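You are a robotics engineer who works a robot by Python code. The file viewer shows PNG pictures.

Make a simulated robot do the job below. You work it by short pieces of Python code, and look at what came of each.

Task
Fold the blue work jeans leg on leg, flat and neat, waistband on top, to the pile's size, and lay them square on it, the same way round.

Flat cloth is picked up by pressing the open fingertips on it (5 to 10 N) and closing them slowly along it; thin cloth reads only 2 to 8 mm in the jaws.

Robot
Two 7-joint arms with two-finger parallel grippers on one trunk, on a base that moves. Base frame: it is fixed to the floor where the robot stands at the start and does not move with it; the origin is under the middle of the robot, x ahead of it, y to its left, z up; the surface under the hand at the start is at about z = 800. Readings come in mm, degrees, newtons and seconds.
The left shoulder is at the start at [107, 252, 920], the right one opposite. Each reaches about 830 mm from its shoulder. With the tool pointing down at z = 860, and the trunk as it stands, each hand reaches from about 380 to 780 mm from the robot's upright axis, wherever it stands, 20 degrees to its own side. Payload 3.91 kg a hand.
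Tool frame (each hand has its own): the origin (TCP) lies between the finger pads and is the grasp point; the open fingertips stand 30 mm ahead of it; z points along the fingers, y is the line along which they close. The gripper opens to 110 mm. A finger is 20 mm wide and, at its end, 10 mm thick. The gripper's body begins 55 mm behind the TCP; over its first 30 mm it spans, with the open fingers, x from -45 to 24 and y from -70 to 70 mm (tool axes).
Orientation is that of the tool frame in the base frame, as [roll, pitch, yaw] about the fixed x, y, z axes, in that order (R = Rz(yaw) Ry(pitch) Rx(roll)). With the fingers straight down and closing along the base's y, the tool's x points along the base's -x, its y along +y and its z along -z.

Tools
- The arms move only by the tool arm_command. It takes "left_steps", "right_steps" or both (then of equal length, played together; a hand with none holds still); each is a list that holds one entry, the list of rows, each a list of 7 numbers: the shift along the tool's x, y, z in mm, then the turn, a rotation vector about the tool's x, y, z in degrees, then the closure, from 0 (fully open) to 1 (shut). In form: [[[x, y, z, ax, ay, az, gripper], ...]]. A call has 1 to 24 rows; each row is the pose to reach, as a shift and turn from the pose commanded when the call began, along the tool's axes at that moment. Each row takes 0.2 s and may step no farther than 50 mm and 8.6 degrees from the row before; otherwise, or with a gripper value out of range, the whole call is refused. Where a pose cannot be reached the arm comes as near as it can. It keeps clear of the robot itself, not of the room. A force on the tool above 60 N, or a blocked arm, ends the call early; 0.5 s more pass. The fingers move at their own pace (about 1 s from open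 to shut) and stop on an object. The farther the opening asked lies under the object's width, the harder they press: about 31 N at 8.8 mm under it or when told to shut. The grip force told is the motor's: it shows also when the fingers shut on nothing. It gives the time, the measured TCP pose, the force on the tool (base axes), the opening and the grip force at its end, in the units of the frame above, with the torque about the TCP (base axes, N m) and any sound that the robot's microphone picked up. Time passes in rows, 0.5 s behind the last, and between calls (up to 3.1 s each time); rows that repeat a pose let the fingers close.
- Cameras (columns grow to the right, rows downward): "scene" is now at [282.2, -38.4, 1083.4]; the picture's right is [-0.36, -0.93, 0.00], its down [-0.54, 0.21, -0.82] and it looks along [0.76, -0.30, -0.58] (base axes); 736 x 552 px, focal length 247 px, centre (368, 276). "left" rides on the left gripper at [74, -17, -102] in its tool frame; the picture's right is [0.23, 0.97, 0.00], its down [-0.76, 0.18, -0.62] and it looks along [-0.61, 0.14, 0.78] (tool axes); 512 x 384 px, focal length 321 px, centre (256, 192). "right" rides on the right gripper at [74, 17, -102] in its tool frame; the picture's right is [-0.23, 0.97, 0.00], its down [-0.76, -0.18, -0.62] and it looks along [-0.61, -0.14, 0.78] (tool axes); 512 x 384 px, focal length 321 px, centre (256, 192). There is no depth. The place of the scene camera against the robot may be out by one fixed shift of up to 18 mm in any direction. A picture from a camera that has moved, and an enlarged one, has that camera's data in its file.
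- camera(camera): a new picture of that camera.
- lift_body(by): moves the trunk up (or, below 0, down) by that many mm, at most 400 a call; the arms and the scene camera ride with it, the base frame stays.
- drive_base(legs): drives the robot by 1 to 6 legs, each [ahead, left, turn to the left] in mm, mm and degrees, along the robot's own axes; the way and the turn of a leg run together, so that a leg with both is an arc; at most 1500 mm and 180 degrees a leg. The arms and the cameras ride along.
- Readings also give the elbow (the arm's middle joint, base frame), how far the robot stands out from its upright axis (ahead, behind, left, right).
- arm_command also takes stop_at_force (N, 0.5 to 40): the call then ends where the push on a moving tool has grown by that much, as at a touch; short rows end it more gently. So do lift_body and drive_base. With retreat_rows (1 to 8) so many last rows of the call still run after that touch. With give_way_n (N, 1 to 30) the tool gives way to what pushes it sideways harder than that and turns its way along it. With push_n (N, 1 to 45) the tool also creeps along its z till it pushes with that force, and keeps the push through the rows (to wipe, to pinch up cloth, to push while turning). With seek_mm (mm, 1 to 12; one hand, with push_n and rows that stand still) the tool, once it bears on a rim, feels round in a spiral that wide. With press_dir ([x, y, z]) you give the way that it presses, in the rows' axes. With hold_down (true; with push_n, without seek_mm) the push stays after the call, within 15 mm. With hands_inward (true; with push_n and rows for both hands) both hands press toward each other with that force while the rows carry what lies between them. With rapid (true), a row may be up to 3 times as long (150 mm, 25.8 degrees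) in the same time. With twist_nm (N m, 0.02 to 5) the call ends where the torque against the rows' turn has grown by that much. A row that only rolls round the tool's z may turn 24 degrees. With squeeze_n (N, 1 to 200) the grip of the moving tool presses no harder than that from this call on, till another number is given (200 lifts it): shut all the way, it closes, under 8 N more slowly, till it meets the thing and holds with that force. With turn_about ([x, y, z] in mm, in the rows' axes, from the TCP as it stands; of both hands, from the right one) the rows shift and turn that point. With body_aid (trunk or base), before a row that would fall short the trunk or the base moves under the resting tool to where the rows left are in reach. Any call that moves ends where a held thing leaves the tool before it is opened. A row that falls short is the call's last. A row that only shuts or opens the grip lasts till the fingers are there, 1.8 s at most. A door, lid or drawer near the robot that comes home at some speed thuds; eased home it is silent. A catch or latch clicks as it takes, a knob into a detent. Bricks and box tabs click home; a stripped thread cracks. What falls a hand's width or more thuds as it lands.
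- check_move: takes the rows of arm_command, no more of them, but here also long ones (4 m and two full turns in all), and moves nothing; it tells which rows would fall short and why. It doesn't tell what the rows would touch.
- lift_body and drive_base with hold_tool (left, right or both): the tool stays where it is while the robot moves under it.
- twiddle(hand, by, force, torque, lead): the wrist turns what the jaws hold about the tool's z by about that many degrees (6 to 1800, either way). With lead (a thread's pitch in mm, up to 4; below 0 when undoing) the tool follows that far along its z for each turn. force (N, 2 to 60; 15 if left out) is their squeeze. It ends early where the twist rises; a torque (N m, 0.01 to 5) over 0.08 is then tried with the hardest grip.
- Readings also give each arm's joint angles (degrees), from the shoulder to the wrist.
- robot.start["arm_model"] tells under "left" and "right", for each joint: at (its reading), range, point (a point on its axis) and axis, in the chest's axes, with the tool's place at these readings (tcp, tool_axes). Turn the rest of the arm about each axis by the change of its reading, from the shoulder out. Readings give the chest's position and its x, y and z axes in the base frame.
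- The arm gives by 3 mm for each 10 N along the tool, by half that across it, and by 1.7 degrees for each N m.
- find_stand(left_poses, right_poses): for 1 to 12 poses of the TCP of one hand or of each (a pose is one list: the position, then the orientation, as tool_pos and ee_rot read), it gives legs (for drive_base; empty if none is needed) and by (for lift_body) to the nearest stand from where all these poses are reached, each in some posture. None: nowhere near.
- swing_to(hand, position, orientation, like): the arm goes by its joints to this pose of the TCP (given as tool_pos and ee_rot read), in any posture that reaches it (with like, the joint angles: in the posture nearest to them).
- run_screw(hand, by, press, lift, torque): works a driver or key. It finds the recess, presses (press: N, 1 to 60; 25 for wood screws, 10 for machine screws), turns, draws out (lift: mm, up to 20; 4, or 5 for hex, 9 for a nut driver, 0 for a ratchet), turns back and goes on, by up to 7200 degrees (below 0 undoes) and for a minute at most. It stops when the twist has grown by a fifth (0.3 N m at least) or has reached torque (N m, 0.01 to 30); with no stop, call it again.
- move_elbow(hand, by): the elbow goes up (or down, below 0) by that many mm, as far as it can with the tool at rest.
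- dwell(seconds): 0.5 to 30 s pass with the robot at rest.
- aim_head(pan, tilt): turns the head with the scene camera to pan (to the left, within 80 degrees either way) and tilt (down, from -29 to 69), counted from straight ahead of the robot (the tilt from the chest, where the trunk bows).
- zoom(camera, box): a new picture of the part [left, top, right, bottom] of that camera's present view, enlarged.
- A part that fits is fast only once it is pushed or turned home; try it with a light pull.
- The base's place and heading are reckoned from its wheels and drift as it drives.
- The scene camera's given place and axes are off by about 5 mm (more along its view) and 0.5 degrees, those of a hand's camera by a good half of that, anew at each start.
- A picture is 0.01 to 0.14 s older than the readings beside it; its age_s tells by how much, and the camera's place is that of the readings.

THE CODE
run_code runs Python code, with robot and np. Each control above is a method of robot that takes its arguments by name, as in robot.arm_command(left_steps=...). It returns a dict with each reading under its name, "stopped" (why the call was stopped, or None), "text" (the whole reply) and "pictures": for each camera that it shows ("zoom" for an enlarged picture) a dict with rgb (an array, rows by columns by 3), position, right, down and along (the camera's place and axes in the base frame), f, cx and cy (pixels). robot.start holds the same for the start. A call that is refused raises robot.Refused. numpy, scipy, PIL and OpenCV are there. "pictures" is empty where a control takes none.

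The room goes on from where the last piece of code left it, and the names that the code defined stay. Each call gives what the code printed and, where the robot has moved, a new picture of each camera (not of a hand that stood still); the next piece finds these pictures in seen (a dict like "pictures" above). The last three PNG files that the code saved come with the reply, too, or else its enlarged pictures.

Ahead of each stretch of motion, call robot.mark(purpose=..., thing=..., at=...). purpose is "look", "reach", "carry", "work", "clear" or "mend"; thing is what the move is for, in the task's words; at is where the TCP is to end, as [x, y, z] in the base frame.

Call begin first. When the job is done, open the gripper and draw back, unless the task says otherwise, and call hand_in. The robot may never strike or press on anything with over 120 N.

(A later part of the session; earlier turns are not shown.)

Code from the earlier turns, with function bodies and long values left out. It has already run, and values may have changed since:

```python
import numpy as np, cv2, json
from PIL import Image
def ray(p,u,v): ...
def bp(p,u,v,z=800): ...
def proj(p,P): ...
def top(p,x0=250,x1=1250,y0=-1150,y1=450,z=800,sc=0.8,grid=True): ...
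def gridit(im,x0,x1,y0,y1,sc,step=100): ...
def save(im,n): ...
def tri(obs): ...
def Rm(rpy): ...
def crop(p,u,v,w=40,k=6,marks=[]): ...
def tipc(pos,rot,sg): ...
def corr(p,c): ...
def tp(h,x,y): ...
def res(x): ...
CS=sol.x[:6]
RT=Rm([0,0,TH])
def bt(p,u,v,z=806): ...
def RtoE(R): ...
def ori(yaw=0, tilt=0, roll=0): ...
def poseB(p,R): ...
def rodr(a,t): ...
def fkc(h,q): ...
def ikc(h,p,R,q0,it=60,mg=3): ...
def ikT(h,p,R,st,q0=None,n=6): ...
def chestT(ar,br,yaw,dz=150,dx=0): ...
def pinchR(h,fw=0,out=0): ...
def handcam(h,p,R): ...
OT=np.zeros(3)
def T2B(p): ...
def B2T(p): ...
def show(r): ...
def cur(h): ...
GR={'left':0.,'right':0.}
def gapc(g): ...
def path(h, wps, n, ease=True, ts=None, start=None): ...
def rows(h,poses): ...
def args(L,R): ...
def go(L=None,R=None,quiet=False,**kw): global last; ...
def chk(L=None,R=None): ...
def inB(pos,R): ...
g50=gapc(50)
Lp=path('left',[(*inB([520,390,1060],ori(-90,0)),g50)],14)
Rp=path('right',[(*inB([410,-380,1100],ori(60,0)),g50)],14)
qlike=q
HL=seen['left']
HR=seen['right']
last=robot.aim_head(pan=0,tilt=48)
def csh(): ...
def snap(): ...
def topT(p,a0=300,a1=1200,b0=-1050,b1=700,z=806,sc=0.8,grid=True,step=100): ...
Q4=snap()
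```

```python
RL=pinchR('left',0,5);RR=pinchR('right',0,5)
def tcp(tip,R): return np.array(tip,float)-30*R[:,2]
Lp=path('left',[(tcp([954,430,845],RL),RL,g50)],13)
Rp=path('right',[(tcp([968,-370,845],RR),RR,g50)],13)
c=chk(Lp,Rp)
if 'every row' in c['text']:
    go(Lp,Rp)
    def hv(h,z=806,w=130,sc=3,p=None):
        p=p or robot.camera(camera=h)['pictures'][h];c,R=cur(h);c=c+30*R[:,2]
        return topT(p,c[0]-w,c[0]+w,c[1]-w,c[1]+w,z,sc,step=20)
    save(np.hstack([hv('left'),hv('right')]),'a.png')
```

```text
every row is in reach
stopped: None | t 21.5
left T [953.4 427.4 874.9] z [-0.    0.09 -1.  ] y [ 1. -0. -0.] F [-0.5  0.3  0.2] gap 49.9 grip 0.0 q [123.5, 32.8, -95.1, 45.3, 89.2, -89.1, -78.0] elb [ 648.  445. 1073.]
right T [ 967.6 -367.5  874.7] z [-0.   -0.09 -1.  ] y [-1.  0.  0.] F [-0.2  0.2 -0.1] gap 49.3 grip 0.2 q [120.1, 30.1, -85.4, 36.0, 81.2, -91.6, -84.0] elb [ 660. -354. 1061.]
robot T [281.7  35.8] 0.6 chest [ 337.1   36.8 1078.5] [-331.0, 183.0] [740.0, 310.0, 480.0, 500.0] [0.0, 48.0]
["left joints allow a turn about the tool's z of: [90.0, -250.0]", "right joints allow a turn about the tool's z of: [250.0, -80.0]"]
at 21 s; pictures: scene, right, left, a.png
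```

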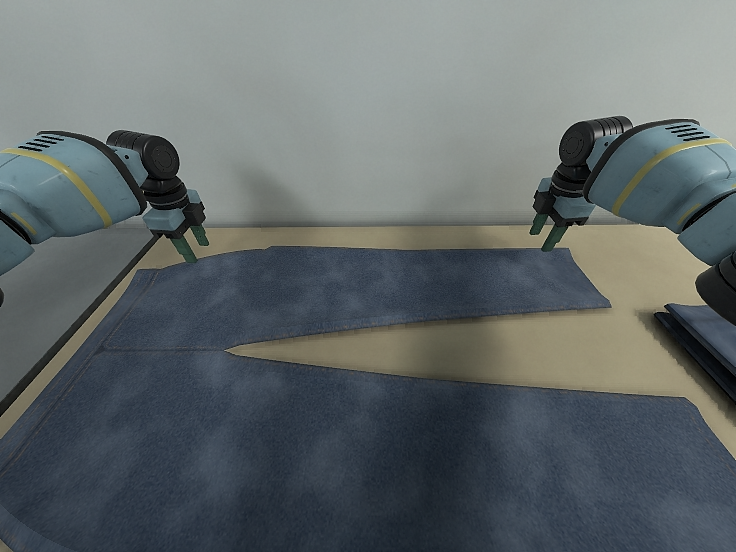

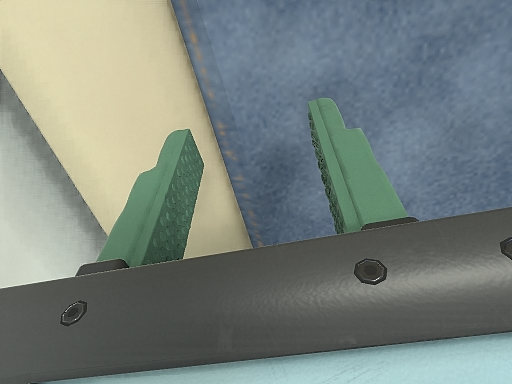

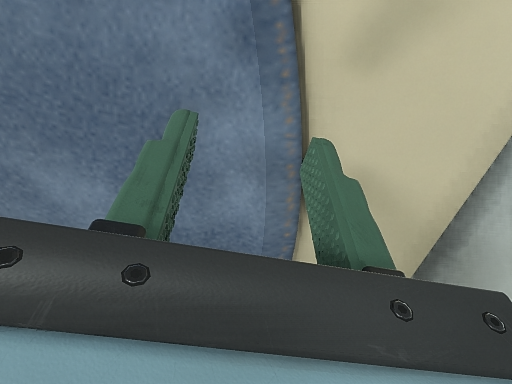

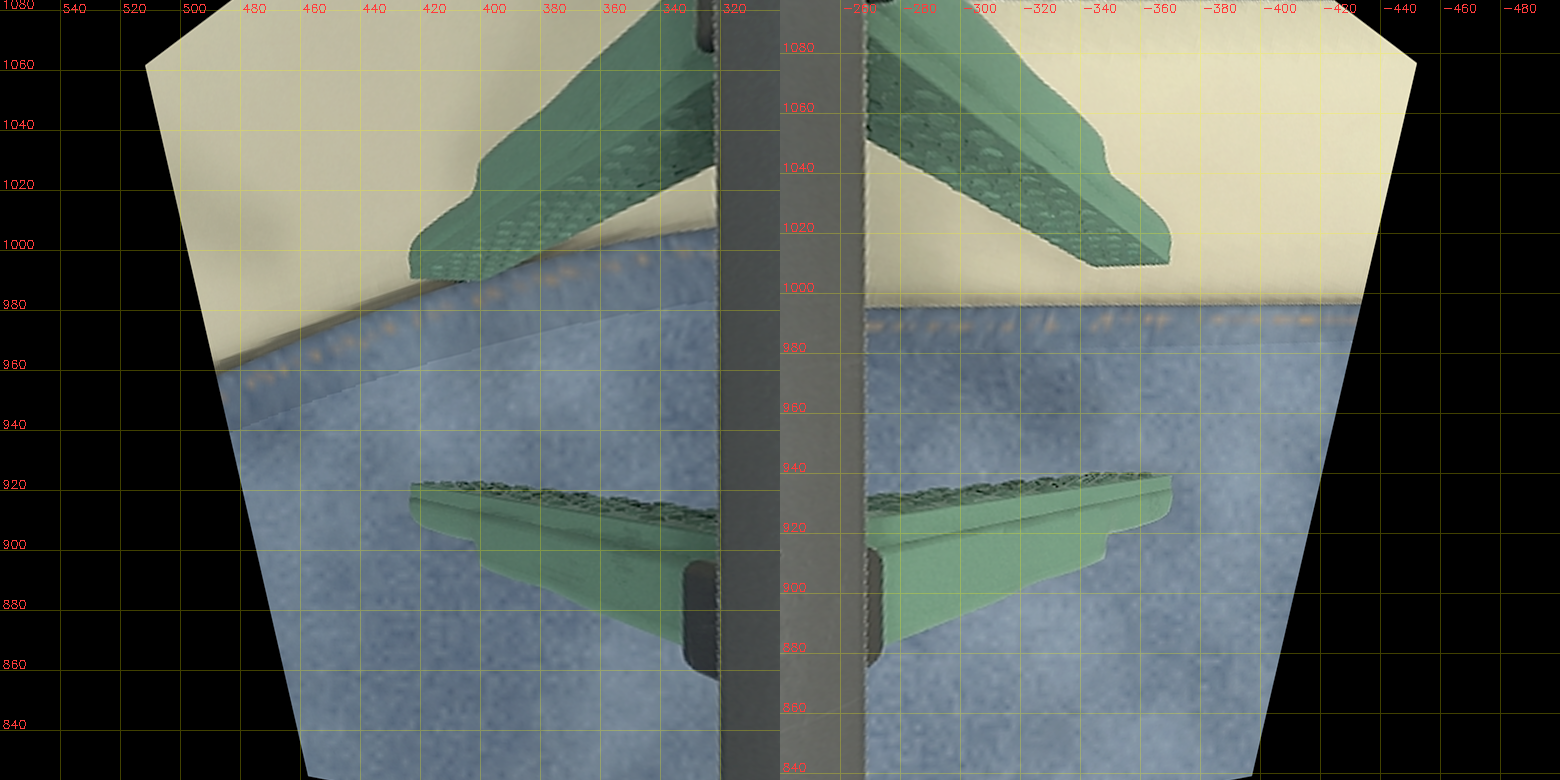

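```python
robot.mark(purpose="reach",thing="far leg of the jeans",at=T2B([961,-370,833]).round(0).tolist())
go(path('left',[(tcp([946,430,816],RL),RL,g50)],3),path('right',[(tcp([961,-370,816],RR),RR,g50)],3))
def still(h,n,g=None):
    p,R=cur(h);return [(p,R,GR[h] if g is None else g)]*n
go(still('left',6),still('right',6),push_n=7)
```

```text
stopped: None | t 22.5
left T [946.  426.9 845.7] z [ 0.01  0.09 -1.  ] y [ 1.   -0.    0.01] F [-0.1  0.1  0. ] gap 49.9 grip 0.1 q [120.8, 35.1, -94.8, 49.9, 87.9, -86.1, -75.3] elb [ 641.  458. 1059.]
right T [ 961.1 -368.1  846.1] z [-0.   -0.09 -1.  ] y [-1.  0.  0.] F [-0.1  0.1  0.3] gap 49.3 grip 0.0 q [118.2, 32.3, -88.0, 40.3, 82.9, -88.4, -81.5] elb [ 654. -366. 1049.]
robot T [281.7  35.8] 0.6 chest [ 337.1   36.7 1078.2] [-331.0, 183.0] [740.0, 310.0, 480.0, 500.0] [0.0, 48.0]
["left joints allow a turn about the tool's z of: [90.0, -240.0]", "right joints allow a turn about the tool's z of: [250.0, -90.0]"]
stopped: None | t 24.1
left T [946.3 428.3 837.1] z [ 0.01  0.08 -1.  ] y [ 1.   -0.    0.01] F [-1.  -0.9  6.2] gap 49.9 grip 0.0 q [119.8, 34.8, -94.5, 48.9, 87.7, -85.4, -76.0] elb [ 642.  456. 1054.]
right T [ 960.2 -369.1  828.8] z [-0.   -0.09 -1.  ] y [-1. -0.  0.] F [-0.   0.4  0.4] gap 49.3 grip 0.1 q [116.5, 32.2, -87.7, 39.8, 82.5, -86.8, -81.7] elb [ 653. -365. 1040.]
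robot T [281.7  35.8] 0.6 chest [ 336.7   36.4 1078. ] [-331.0, 183.0] [740.0, 310.0, 480.0, 500.0] [0.0, 48.0]
['left_mean force: [-0.73, -0.13, 3.32]', 'right_mean force: [-0.02, 0.18, 0.03]', "left joints allow a turn about the tool's z of: [90.0, -240.0]", "right joints allow a turn about the tool's z of: [250.0, -90.0]"]
at 24 s; pictures: scene, right, left
```

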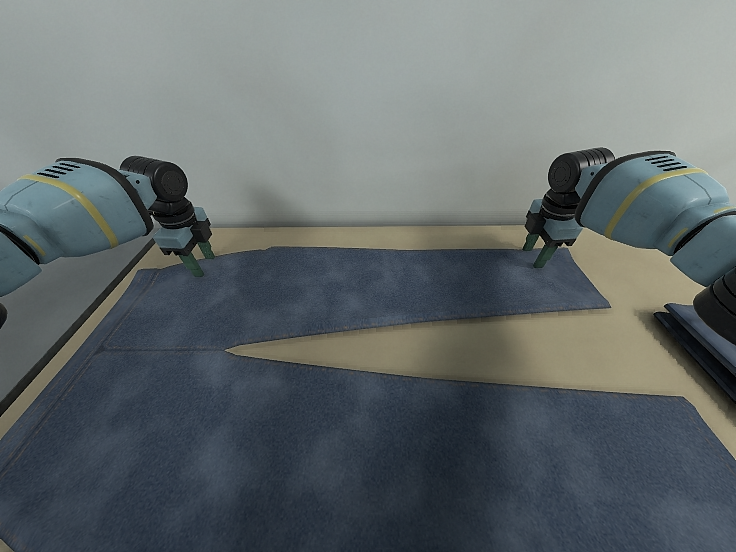

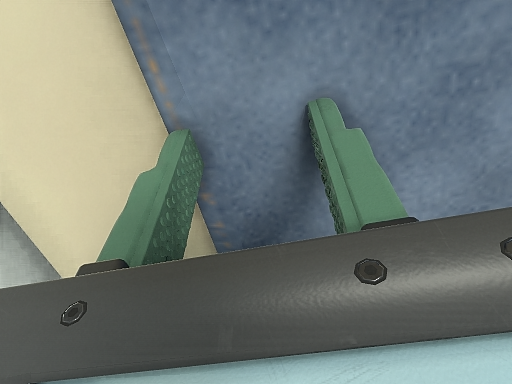

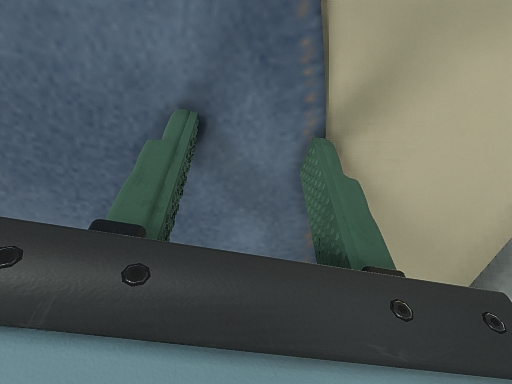

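```python
go(None,still('right',5),push_n=7)
```

```text
stopped: None | t 25.3
left T [946.2 428.4 837.2] z [ 0.01  0.08 -1.  ] y [ 1.   -0.    0.01] F [-0.4 -1.3  6.2] gap 49.9 grip 0.1 q [119.7, 34.8, -94.5, 48.9, 87.7, -85.3, -75.9] elb [ 642.  456. 1054.]
right T [ 960.6 -369.1  827.1] z [-0.   -0.09 -1.  ] y [-1.  0.  0.] F [-0.7 -0.5  6.8] gap 49.4 grip 0.4 q [116.2, 31.6, -87.6, 38.5, 82.5, -86.8, -82.4] elb [ 654. -362. 1039.]
robot T [281.7  35.8] 0.6 chest [ 336.2   36.6 1078.1] [-331.0, 183.0] [740.0, 310.0, 480.0, 500.0] [0.0, 48.0]
['left_mean force: [-0.93, -0.99, 6.16]', 'right_mean force: [-0.5, 0.05, 5.08]', "right joints allow a turn about the tool's z of: [250.0, -90.0]"]
at 25 s; pictures: scene
```

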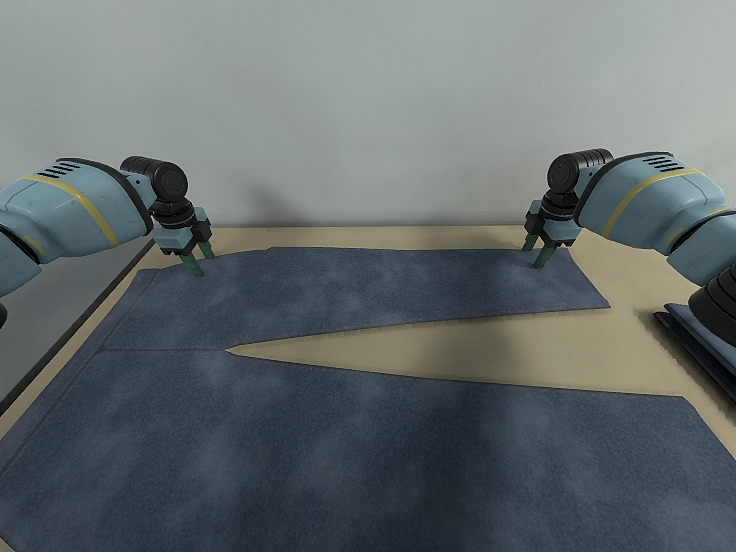

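```python
def pinch(h,shift,n=10,hold=3):
    p,R=cur(h);g0=GR[h];o=[]
    for i in range(1,n+1):
        u=i/n;o.append((p+np.array(shift)*u,R,g0+(1-g0)*u))
    return o+[o[-1]]*hold
robot.mark(purpose="work",thing="far leg of the jeans",at=T2B([940,-370,828]).round(0).tolist())
go(pinch('left',[-21,0,0]),pinch('right',[-21,0,0]),push_n=7)
```

```text
stopped: None | t 28.1
left T [925.9 426.4 839.7] z [ 0.01  0.09 -1.  ] y [ 1.   -0.    0.01] F [ 0.7 -3.   6.2] gap 7.0 grip 26.1 q [120.1, 39.7, -94.3, 59.0, 86.7, -86.0, -70.8] elb [ 626.  480. 1057.]
right T [ 940.1 -367.8  827.9] z [ 0.01 -0.09 -1.  ] y [-1.    0.   -0.01] F [1.7 0.6 7.7] gap 4.6 grip 30.7 q [115.7, 38.5, -87.1, 52.2, 81.8, -87.0, -75.4] elb [ 635. -397. 1039.]
robot T [281.7  35.8] 0.6 chest [ 336.4   36.6 1078. ] [-331.0, 183.0] [720.0, 310.0, 510.0, 500.0] [0.0, 48.0]
['left_mean force: [-0.38, -3.21, 7.32]', 'right_mean force: [2.06, 0.53, 7.58]', "left joints allow a turn about the tool's z of: [100.0, -240.0]", "right joints allow a turn about the tool's z of: [250.0, -90.0]"]
at 28 s; pictures: scene, right, left
```

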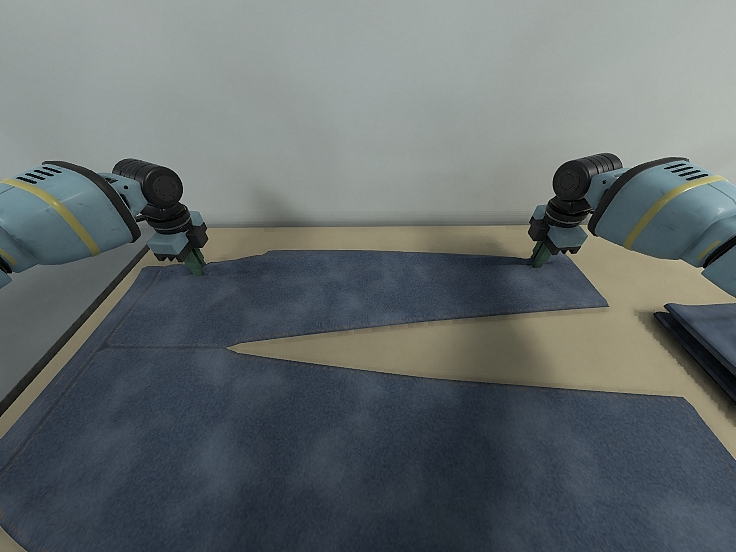

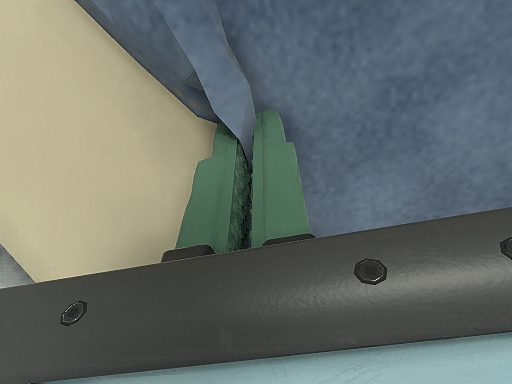

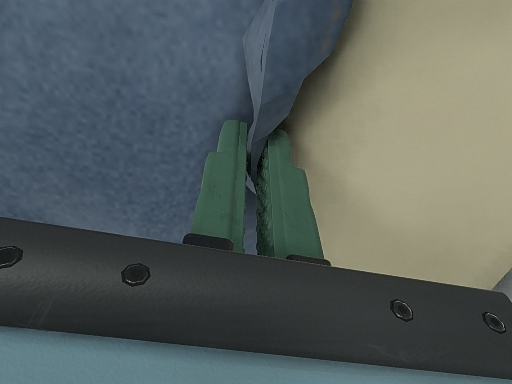

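```python
def fr(h,tip,fw,g=1.,out=5):
    R=pinchR(h,fw,out);return (tcp(tip,R),R,g)
ZL=807;ZR=798
robot.mark(purpose="work",thing="far leg of the jeans",at=T2B([825,-368,955]).round(0).tolist())
Lp=path('left',[fr('left',[915,429,ZL+50],4),fr('left',[875,429,ZL+105],12),fr('left',[825,429,ZL+130],20)],12)
Rp=path('right',[fr('right',[925,-370,ZR+50],4),fr('right',[880,-370,ZR+105],12),fr('right',[825,-370,ZR+130],20)],12)
go(Lp,Rp)
```

```text
stopped: None | t 31.0
left T [814.4 427.3 960.3] z [ 0.34  0.09 -0.94] y [0.94 0.01 0.34] F [ 0.3 -2.5 -1.2] gap 6.4 grip 24.5 q [129.6, 68.0, -87.6, 108.8, 79.1, -86.3, -48.5] elb [ 501.  588. 1092.]
right T [ 815.7 -369.   952.9] z [ 0.33 -0.08 -0.94] y [-0.94 -0.   -0.33] F [-0.2  2.2 -1.1] gap 4.4 grip 30.8 q [121.0, 70.2, -78.3, 108.1, 77.3, -88.2, -51.8] elb [ 497. -518. 1074.]
robot T [281.7  35.8] 0.6 chest [ 337.    36.6 1080.2] [-331.0, 183.0] [570.0, 310.0, 620.0, 620.0] [0.0, 48.0]
["left joints allow a turn about the tool's z of: [120.0, -220.0]", "right joints allow a turn about the tool's z of: [220.0, -120.0]"]
at 31 s; pictures: scene, right, left
```

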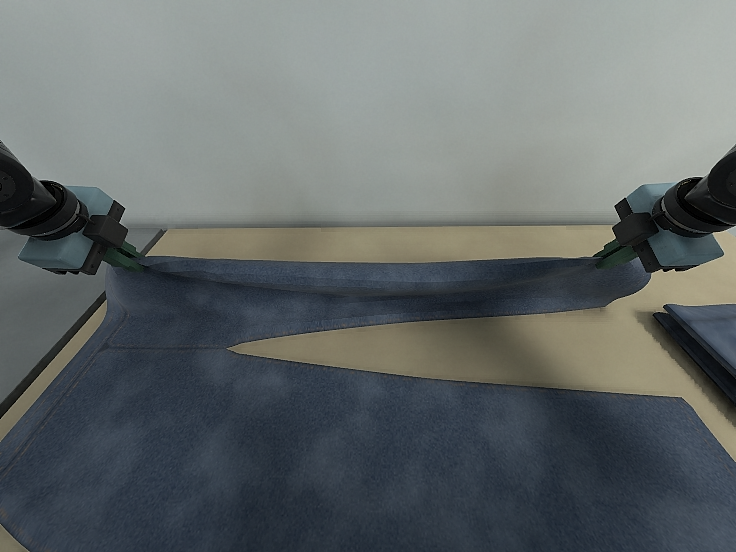

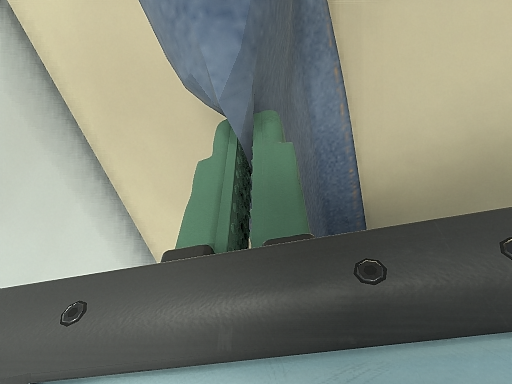

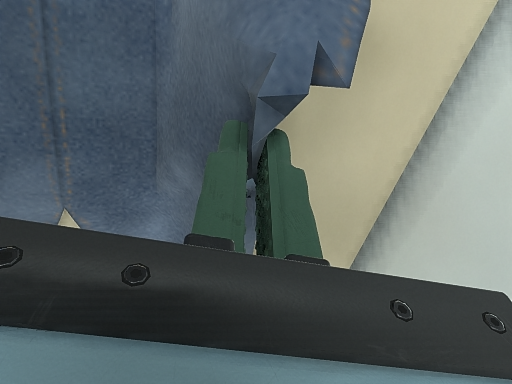

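```python
z=robot.zoom(camera='scene',box=[80,200,380,400]);z=robot.zoom(camera='scene',box=[380,200,680,400])
```

```text
at 33 s; pictures: 049_zoom.png, 050_zoom.png
```

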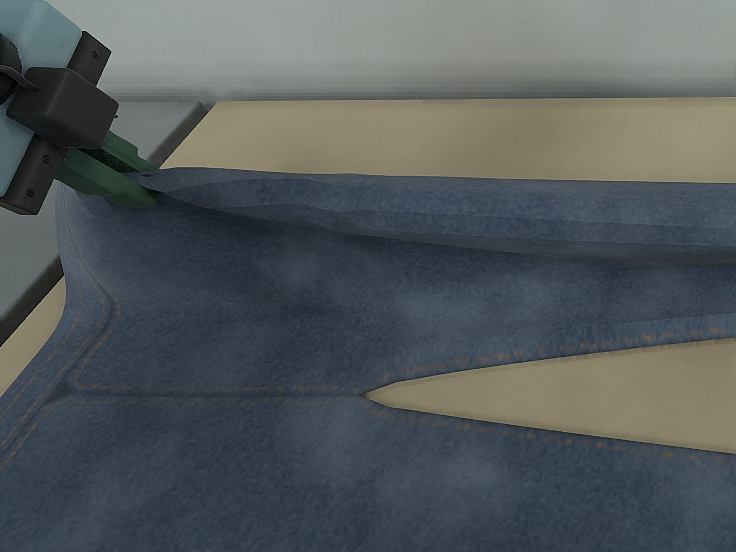

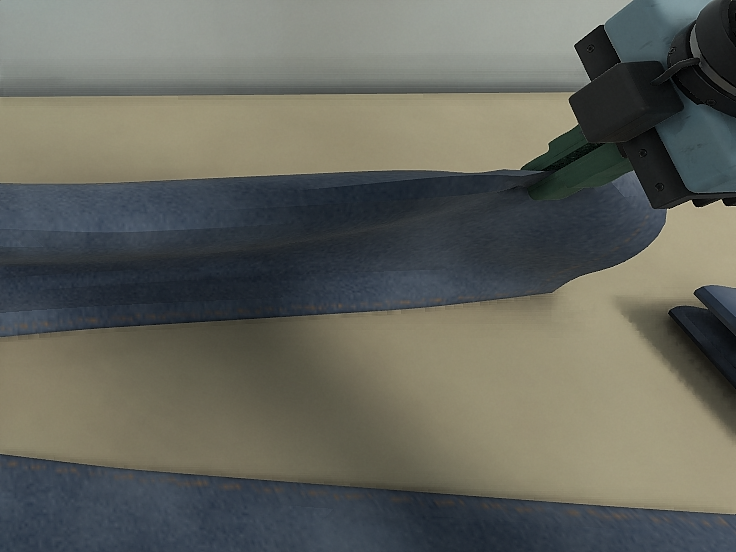

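```python
robot.mark(purpose="work",thing="far leg of the jeans",at=T2B([590,-376,965]).round(0).tolist())
go(path('left',[fr('left',[795,430,ZL+140],24)],4),path('right',[fr('right',[795,-378,ZR+140],24)],4))
last=robot.drive_base(legs=[[-195,0,0]]);show(last)
```

```text
stopped: None | t 34.4
left T [783.3 427.1 974.6] z [ 0.41  0.08 -0.91] y [ 0.91 -0.    0.41] F [ 0.3 -4.2 -1.3] gap 6.4 grip 24.5 q [130.4, 73.9, -85.6, 117.8, 78.0, -86.0, -45.9] elb [ 470.  601. 1090.]
right T [ 782.8 -374.   965.8] z [ 0.4  -0.08 -0.91] y [-0.92 -0.   -0.4 ] F [-0.3  4.3 -1. ] gap 4.4 grip 30.8 q [121.0, 77.2, -76.4, 117.2, 76.7, -86.4, -49.5] elb [ 459. -533. 1075.]
robot T [281.7  35.8] 0.6 chest [ 336.9   36.7 1080.2] [-331.0, 183.0] [540.0, 310.0, 630.0, 640.0] [0.0, 48.0]
["left joints allow a turn about the tool's z of: [120.0, -220.0]", "right joints allow a turn about the tool's z of: [220.0, -120.0]"]
stopped: None | t 36.5
left T [585.2 426.5 975.1] z [ 0.41  0.08 -0.91] y [ 0.91 -0.    0.41] F [ 0.3 -3.9 -1.5] gap 6.4 grip 24.7 q [130.4, 73.9, -85.6, 117.8, 78.0, -86.0, -45.9] elb [ 272.  600. 1090.]
right T [ 586.6 -374.1  965.5] z [ 0.41 -0.09 -0.91] y [-0.91 -0.01 -0.41] F [-0.1  3.9 -1.1] gap 4.4 grip 31.3 q [120.9, 77.3, -76.5, 117.5, 76.3, -86.3, -49.4] elb [ 264. -533. 1075.]
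robot T [80.  36.8] 0.6 chest [ 139.8   35.2 1080.2] [-333.0, 181.0] [540.0, 310.0, 630.0, 640.0] [0.0, 48.0]
at 37 s; pictures: scene, right, left
```

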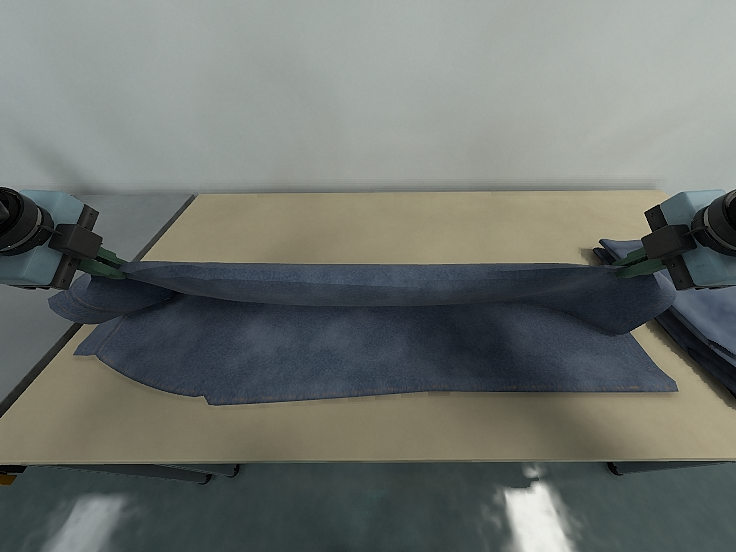

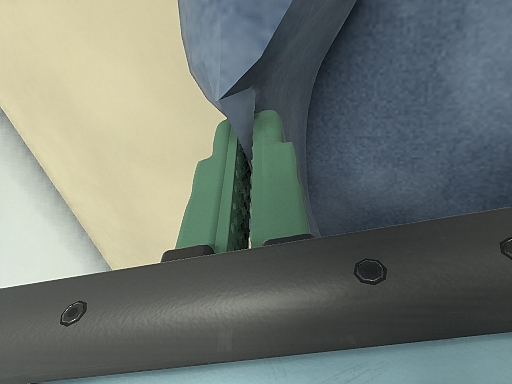

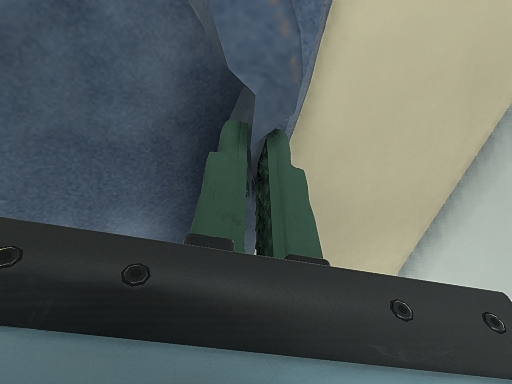

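```python
z=robot.zoom(camera='scene',box=[20,220,280,415]);z=robot.zoom(camera='scene',box=[476,220,736,415])
Q5=snap();save(np.hstack([np.array(Image.fromarray(q).resize((736,552))) for q in (robot.zoom(camera='scene',box=[20,220,280,415])['pictures']['zoom']['rgb'],z['pictures']['zoom']['rgb'])]),'z.png')
save(topT(Q5),'a.png')
```

```text
at 40 s; pictures: z.png, a.png
```

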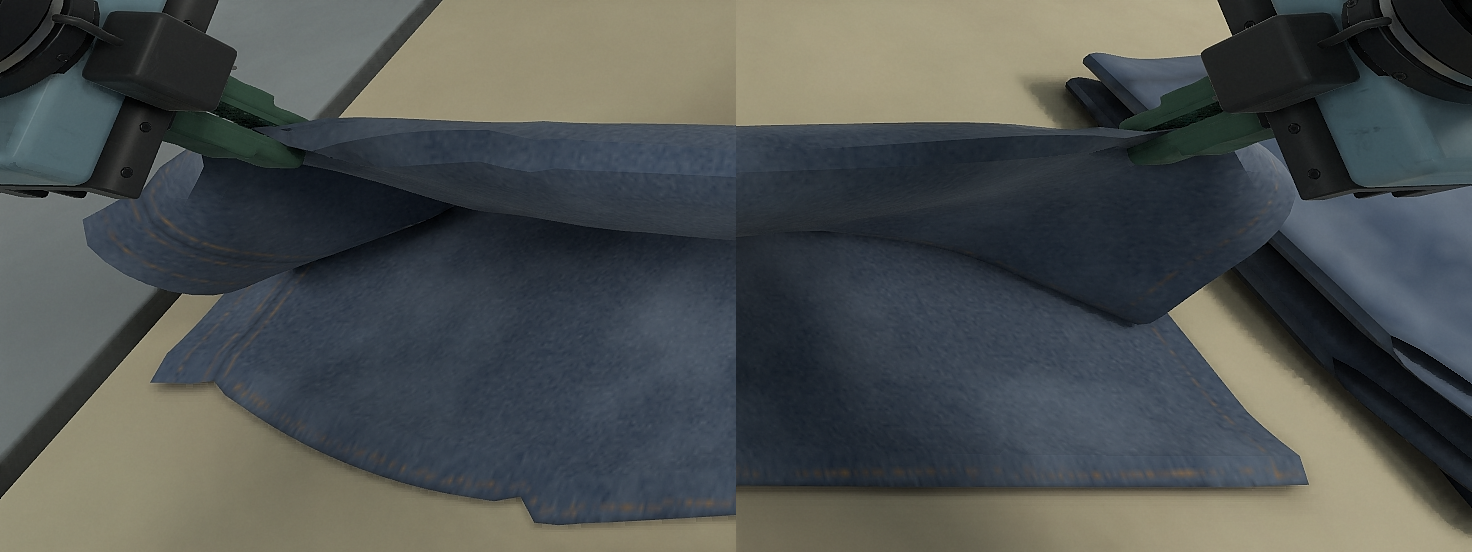

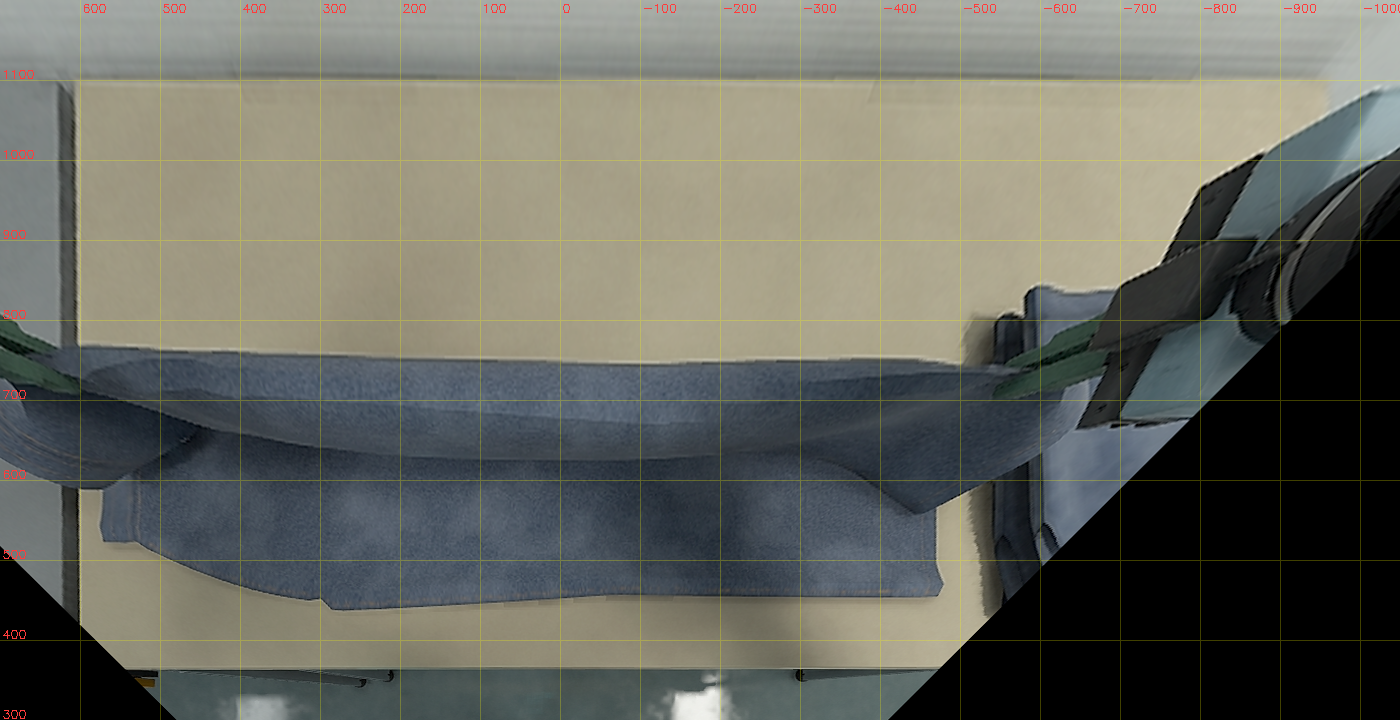

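```python
robot.mark(purpose="work",thing="far leg of the jeans",at=T2B([495,-372,840]).round(0).tolist())
Lp=path('left',[fr('left',[585,430,ZL+122],55)],7);Rp=path('right',[fr('right',[610,-378,ZR+132],55)],7)
c=chk(Lp,Rp)
if 'every row' in c['text']:
    go(Lp,Rp)
    def zz(boxes,n='z.png',cam='scene'):
        save(np.hstack([np.array(Image.fromarray(robot.zoom(camera=cam,box=b)['pictures']['zoom']['rgb']).resize((736,552))) for b in boxes]),n)
    zz([[20,220,280,415],[476,220,736,415]])
```

```text
every row is in reach
stopped: None | t 41.4
left T [560.6 426.3 946.2] z [ 0.81  0.08 -0.58] y [0.58 0.   0.82] F [ 0.7 -2.7 -0.7] gap 5.0 grip 20.7 q [118.6, 90.3, -90.0, 139.2, 37.6, -60.1, -23.8] elb [ 180.  621. 1068.]
right T [ 585.6 -373.3  947.4] z [ 0.82 -0.08 -0.57] y [-0.58 -0.   -0.82] F [-0.1  3.5 -0.9] gap 4.3 grip 31.2 q [109.6, 90.6, -80.7, 134.0, 39.5, -56.5, -27.5] elb [ 188. -550. 1069.]
robot T [79.6 36.8] 0.6 chest [ 139.7   35.1 1080.2] [-333.0, 181.0] [530.0, 310.0, 650.0, 650.0] [0.0, 48.0]
["left joints allow a turn about the tool's z of: [140.0, -190.0]", "right joints allow a turn about the tool's z of: [200.0, -140.0]"]
at 42 s; pictures: scene, right, left, z.png
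```

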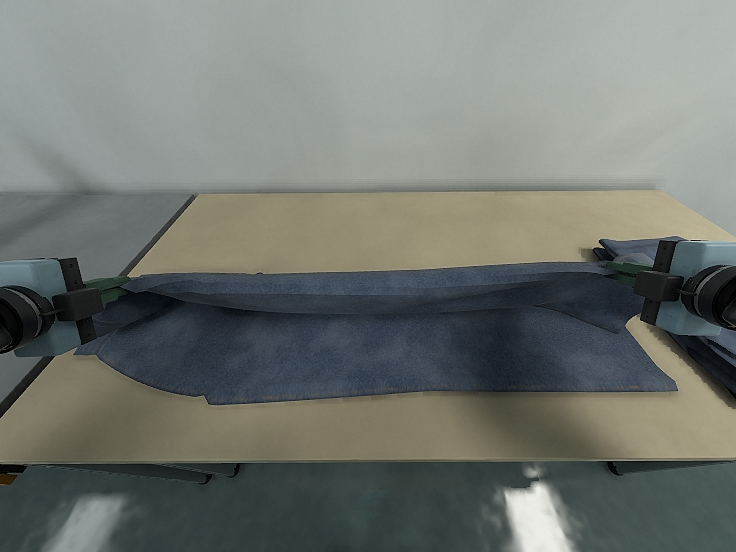

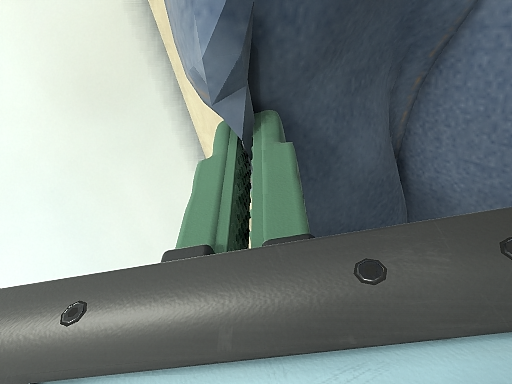

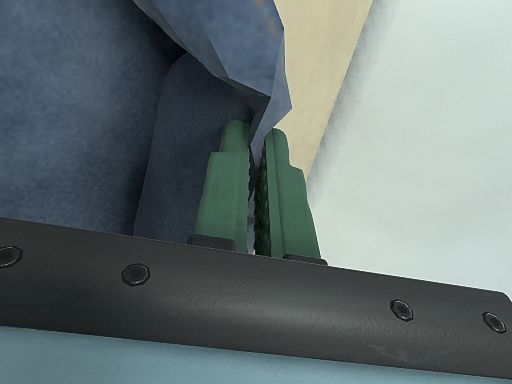

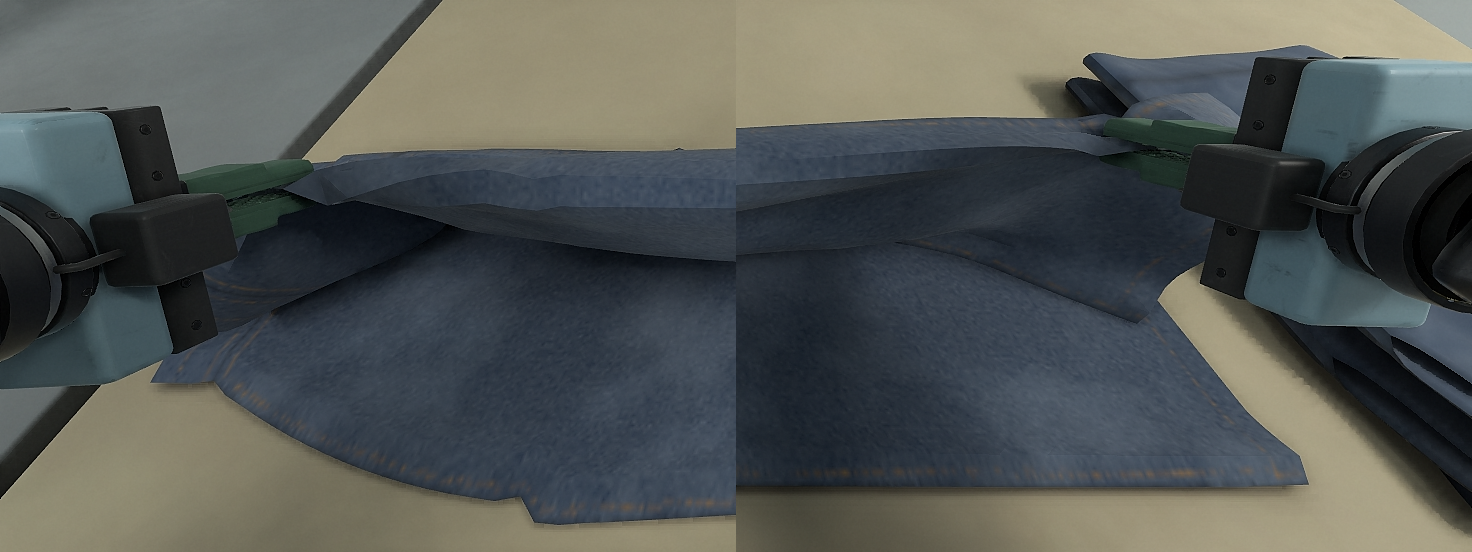

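```python
robot.mark(purpose="mend",thing="hem of the far leg",at=T2B([650,-368,990]).round(0).tolist())
Rp=path('right',[fr('right',[630,-376,ZR+168],55),fr('right',[675,-371,ZR+172],55)],6)
go(None,Rp)
zz([[20,220,280,415],[476,220,736,415]])
```

```text
stopped: None | t 43.6
left T [560.8 426.  946.1] z [ 0.81  0.08 -0.58] y [0.58 0.   0.82] F [ 1.1 -3.5 -0.6] gap 5.0 grip 20.8 q [118.5, 90.3, -90.0, 139.2, 37.6, -60.0, -23.8] elb [ 180.  620. 1068.]
right T [ 650.1 -369.   986.4] z [ 0.81 -0.08 -0.58] y [-0.58  0.   -0.82] F [-0.8  4.  -1.4] gap 4.4 grip 30.6 q [112.5, 79.6, -74.8, 121.8, 47.7, -61.2, -35.3] elb [ 250. -538. 1063.]
robot T [79.6 36.8] 0.6 chest [ 139.9   35.1 1080.2] [-333.0, 181.0] [600.0, 310.0, 650.0, 640.0] [0.0, 48.0]
["right joints allow a turn about the tool's z of: [210.0, -140.0]"]
at 44 s; pictures: scene, right, z.png
```

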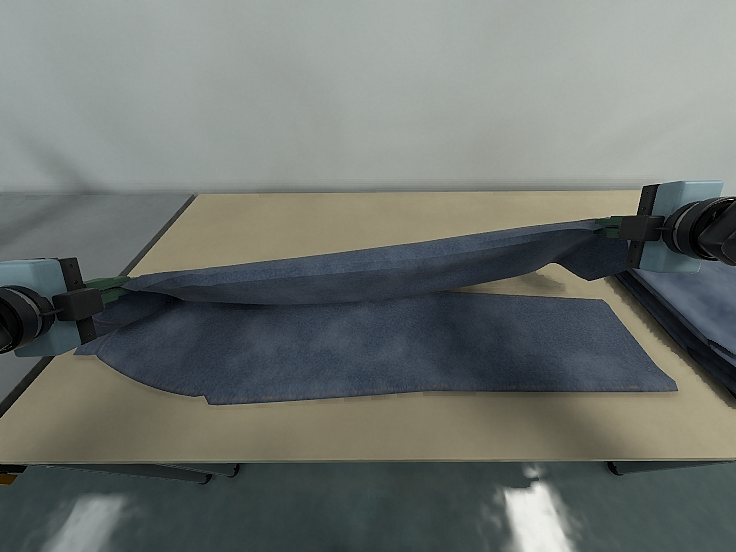

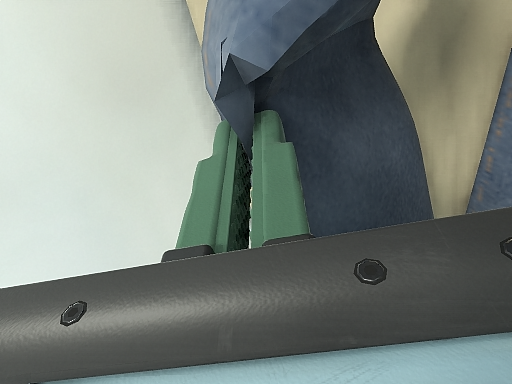

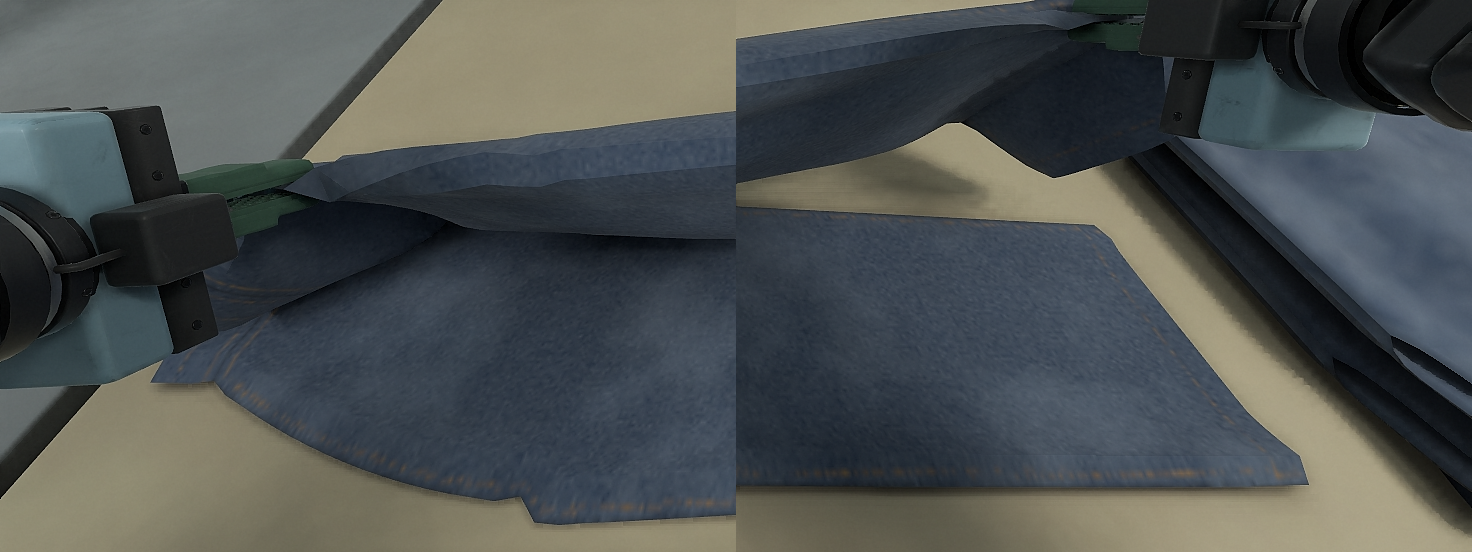

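```python
Q=corr(seen['scene'],csh());HR=seen['right']
g=cur('right')[0]+30*cur('right')[1][:,2];print(g)
for z in (810,820,830,840,850,860):
    X=bt(Q,588,281.5,z);print(X,np.linalg.norm(X-g).round(),proj(HR,T2B(X))[0].round(),'| arch',bt(Q,553,262,z),proj(HR,T2B(bt(Q,553,262,z)))[0].round())
print([bt(HR,*q,800) for q in ((440,100),(455,200),(400,50))])
```

```text
[ 674.46769899 -371.38574183  969.08211719]
[ 687. -464.  810.] 185.0 [ 449. -149.] | arch [ 751. -418.  810.] [357. -26.]
[ 679. -452.  820.] 170.0 [ 451. -122.] | arch [ 740. -407.  820.] [360.  -7.]
[ 670. -440.  830.] 155.0 [455. -95.] | arch [ 730. -396.  830.] [363.  12.]
[ 661. -429.  840.] 142.0 [459. -68.] | arch [ 720. -386.  840.] [365.  31.]
[ 653. -417.  850.] 129.0 [461. -38.] | arch [ 710. -375.  850.] [368.  52.]
[ 644. -405.  860.] 118.0 [466.  -6.] | arch [ 700. -365.  860.] [370.  73.]
[array([ 686., -326.,  800.]), array([ 666., -239.,  800.]), array([ 721., -361.,  800.])]
at 44 s; pictures: none, as the robot has not moved
```

```python
robot.mark(purpose="work",thing="far leg of the jeans",at=T2B([495,-372,840]).round(0).tolist())
Rp=path('right',[fr('right',[672,-372,ZR+140],55),fr('right',[632,-376,ZR+122],55),fr('right',[578,-378,ZR+104],55)],10)
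Lp=path('left',[fr('left',[572,429,ZL+104],55)],10)
go(Lp,Rp)
zz([[20,220,280,415],[476,220,736,415]])
```

```text
stopped: None | t 47.4
left T [547.1 426.5 928.7] z [ 0.82  0.09 -0.57] y [ 0.57 -0.01  0.82] F [ 0.7 -3.5 -0.5] gap 5.0 grip 20.2 q [115.8, 92.2, -91.8, 141.4, 31.9, -58.6, -20.9] elb [ 169.  621. 1067.]
right T [ 554.1 -375.   919.2] z [ 0.82 -0.09 -0.57] y [-0.57  0.   -0.82] F [-0.1  3.7 -0.6] gap 4.4 grip 30.9 q [100.4, 95.3, -79.5, 139.1, 29.9, -53.6, -19.8] elb [ 162. -551. 1075.]
robot T [79.6 36.8] 0.6 chest [ 139.8   35.1 1080.2] [-333.0, 181.0] [500.0, 310.0, 650.0, 660.0] [0.0, 48.0]
["left joints allow a turn about the tool's z of: [150.0, -190.0]", "right joints allow a turn about the tool's z of: [190.0, -150.0]"]
at 48 s; pictures: scene, right, left, z.png
```

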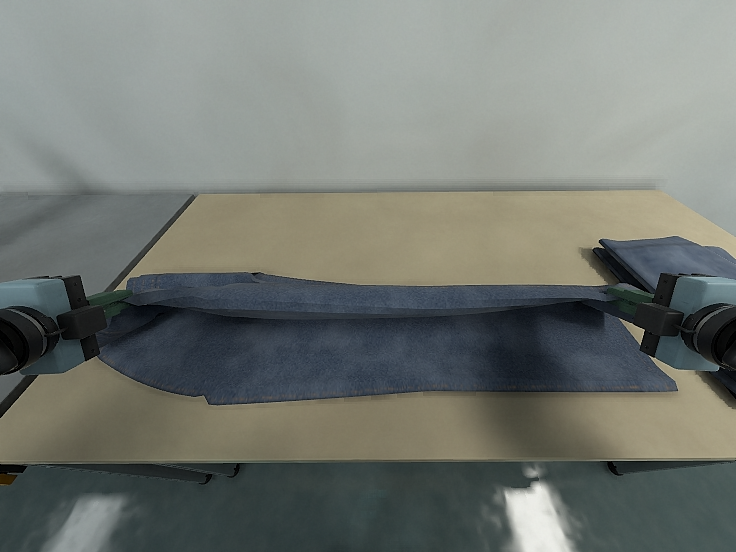

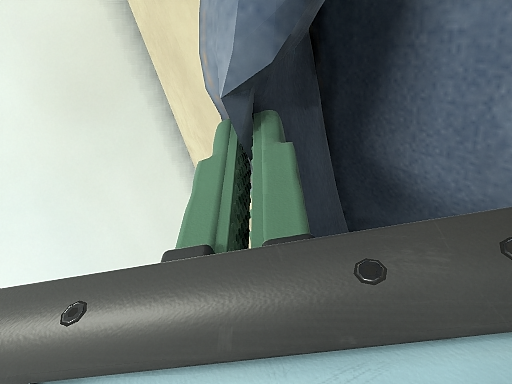

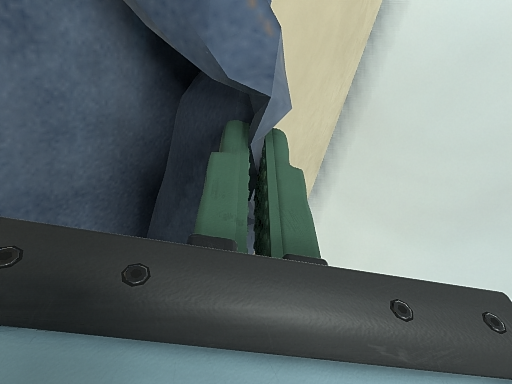

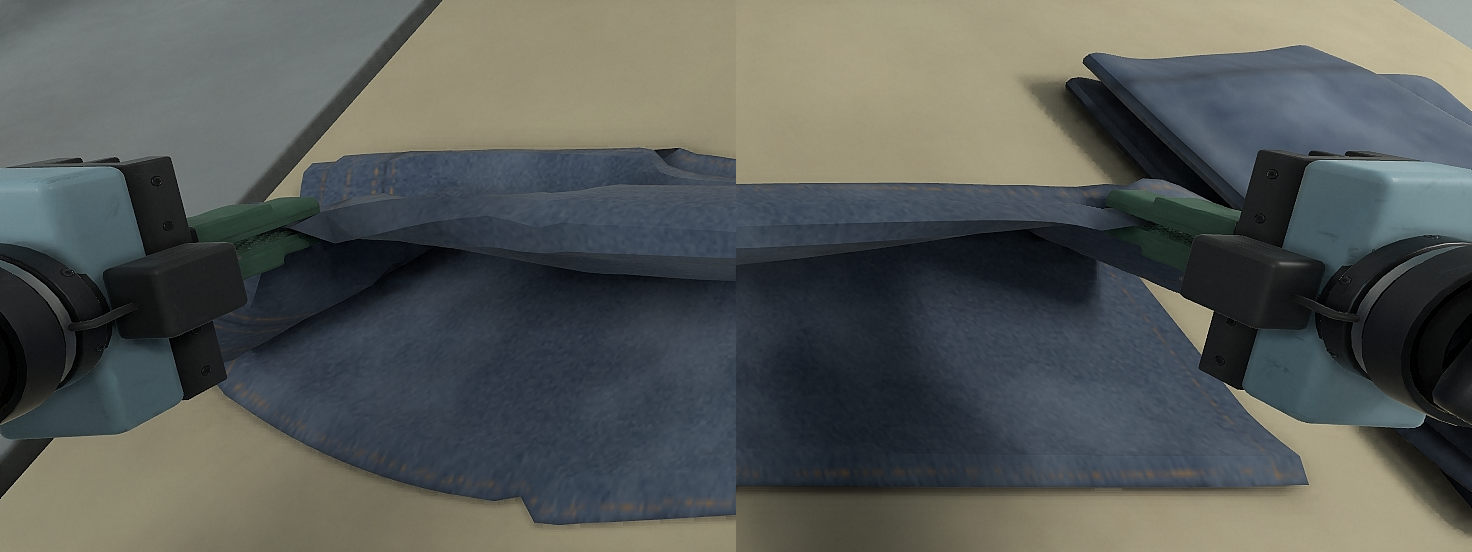

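```python
last=robot.drive_base(legs=[[-85,0,0]],hold_tool='both');show(last)
Lp=path('left',[fr('left',[552,429,ZL+66],55),fr('left',[538,429,ZL+32],55)],8)
Rp=path('right',[fr('right',[545,-376,ZR+68],55),fr('right',[519,-373,ZR+32],55)],8)
c=chk(Lp,Rp)
if 'every row' in c['text']:
    go(Lp,Rp)
    Q=snap();save(topT(Q,z=812,a0=350,a1=850,b0=-650,b1=700,sc=1.1,step=50),'a.png')
    zz([[40,240,300,435],[450,240,710,435]])
```

```text
stopped: None | t 50.4
left T [546.5 427.2 927.6] z [ 0.82  0.09 -0.57] y [ 0.57 -0.01  0.82] F [ 0.6 -3.6 -0.7] gap 5.0 grip 20.3 q [118.5, 79.4, -93.0, 125.7, 34.9, -56.5, -23.6] elb [ 156.  609. 1063.]
right T [ 554.6 -373.9  918.8] z [ 0.82 -0.09 -0.57] y [-0.57  0.   -0.82] F [-0.2  4.  -1. ] gap 4.3 grip 31.1 q [109.1, 81.9, -84.6, 123.6, 34.4, -53.7, -25.2] elb [ 153. -542. 1056.]
robot T [ 1.6 28.4] 0.8 chest [  55.2   34.9 1080.3] [-333.0, 181.0] [590.0, 310.0, 640.0, 650.0] [0.0, 48.0]
every row is in reach
stopped: None | t 52.9
left T [512.9 426.3 856.5] z [ 0.82  0.09 -0.57] y [ 0.57 -0.    0.82] F [ 0.5 -0.5  0.5] gap 5.0 grip 20.6 q [108.1, 81.7, -96.6, 128.9, 18.5, -52.9, -12.2] elb [ 140.  613. 1048.]
right T [ 493.9 -370.   847.4] z [ 0.81 -0.09 -0.57] y [-0.58  0.   -0.82] F [ 0.1  0.7 -0.3] gap 4.3 grip 30.8 q [98.3, 87.4, -89.7, 131.4, 15.5, -50.7, -10.7] elb [ 118. -548. 1052.]
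robot T [ 1.5 28.4] 0.8 chest [  54.7   34.8 1080.4] [-333.0, 181.0] [550.0, 310.0, 650.0, 650.0] [0.0, 48.0]
["left joints allow a turn about the tool's z of: [160.0, -190.0]", "right joints allow a turn about the tool's z of: [180.0, -160.0]"]
at 53 s; pictures: scene, right, left, a.png, z.png
```

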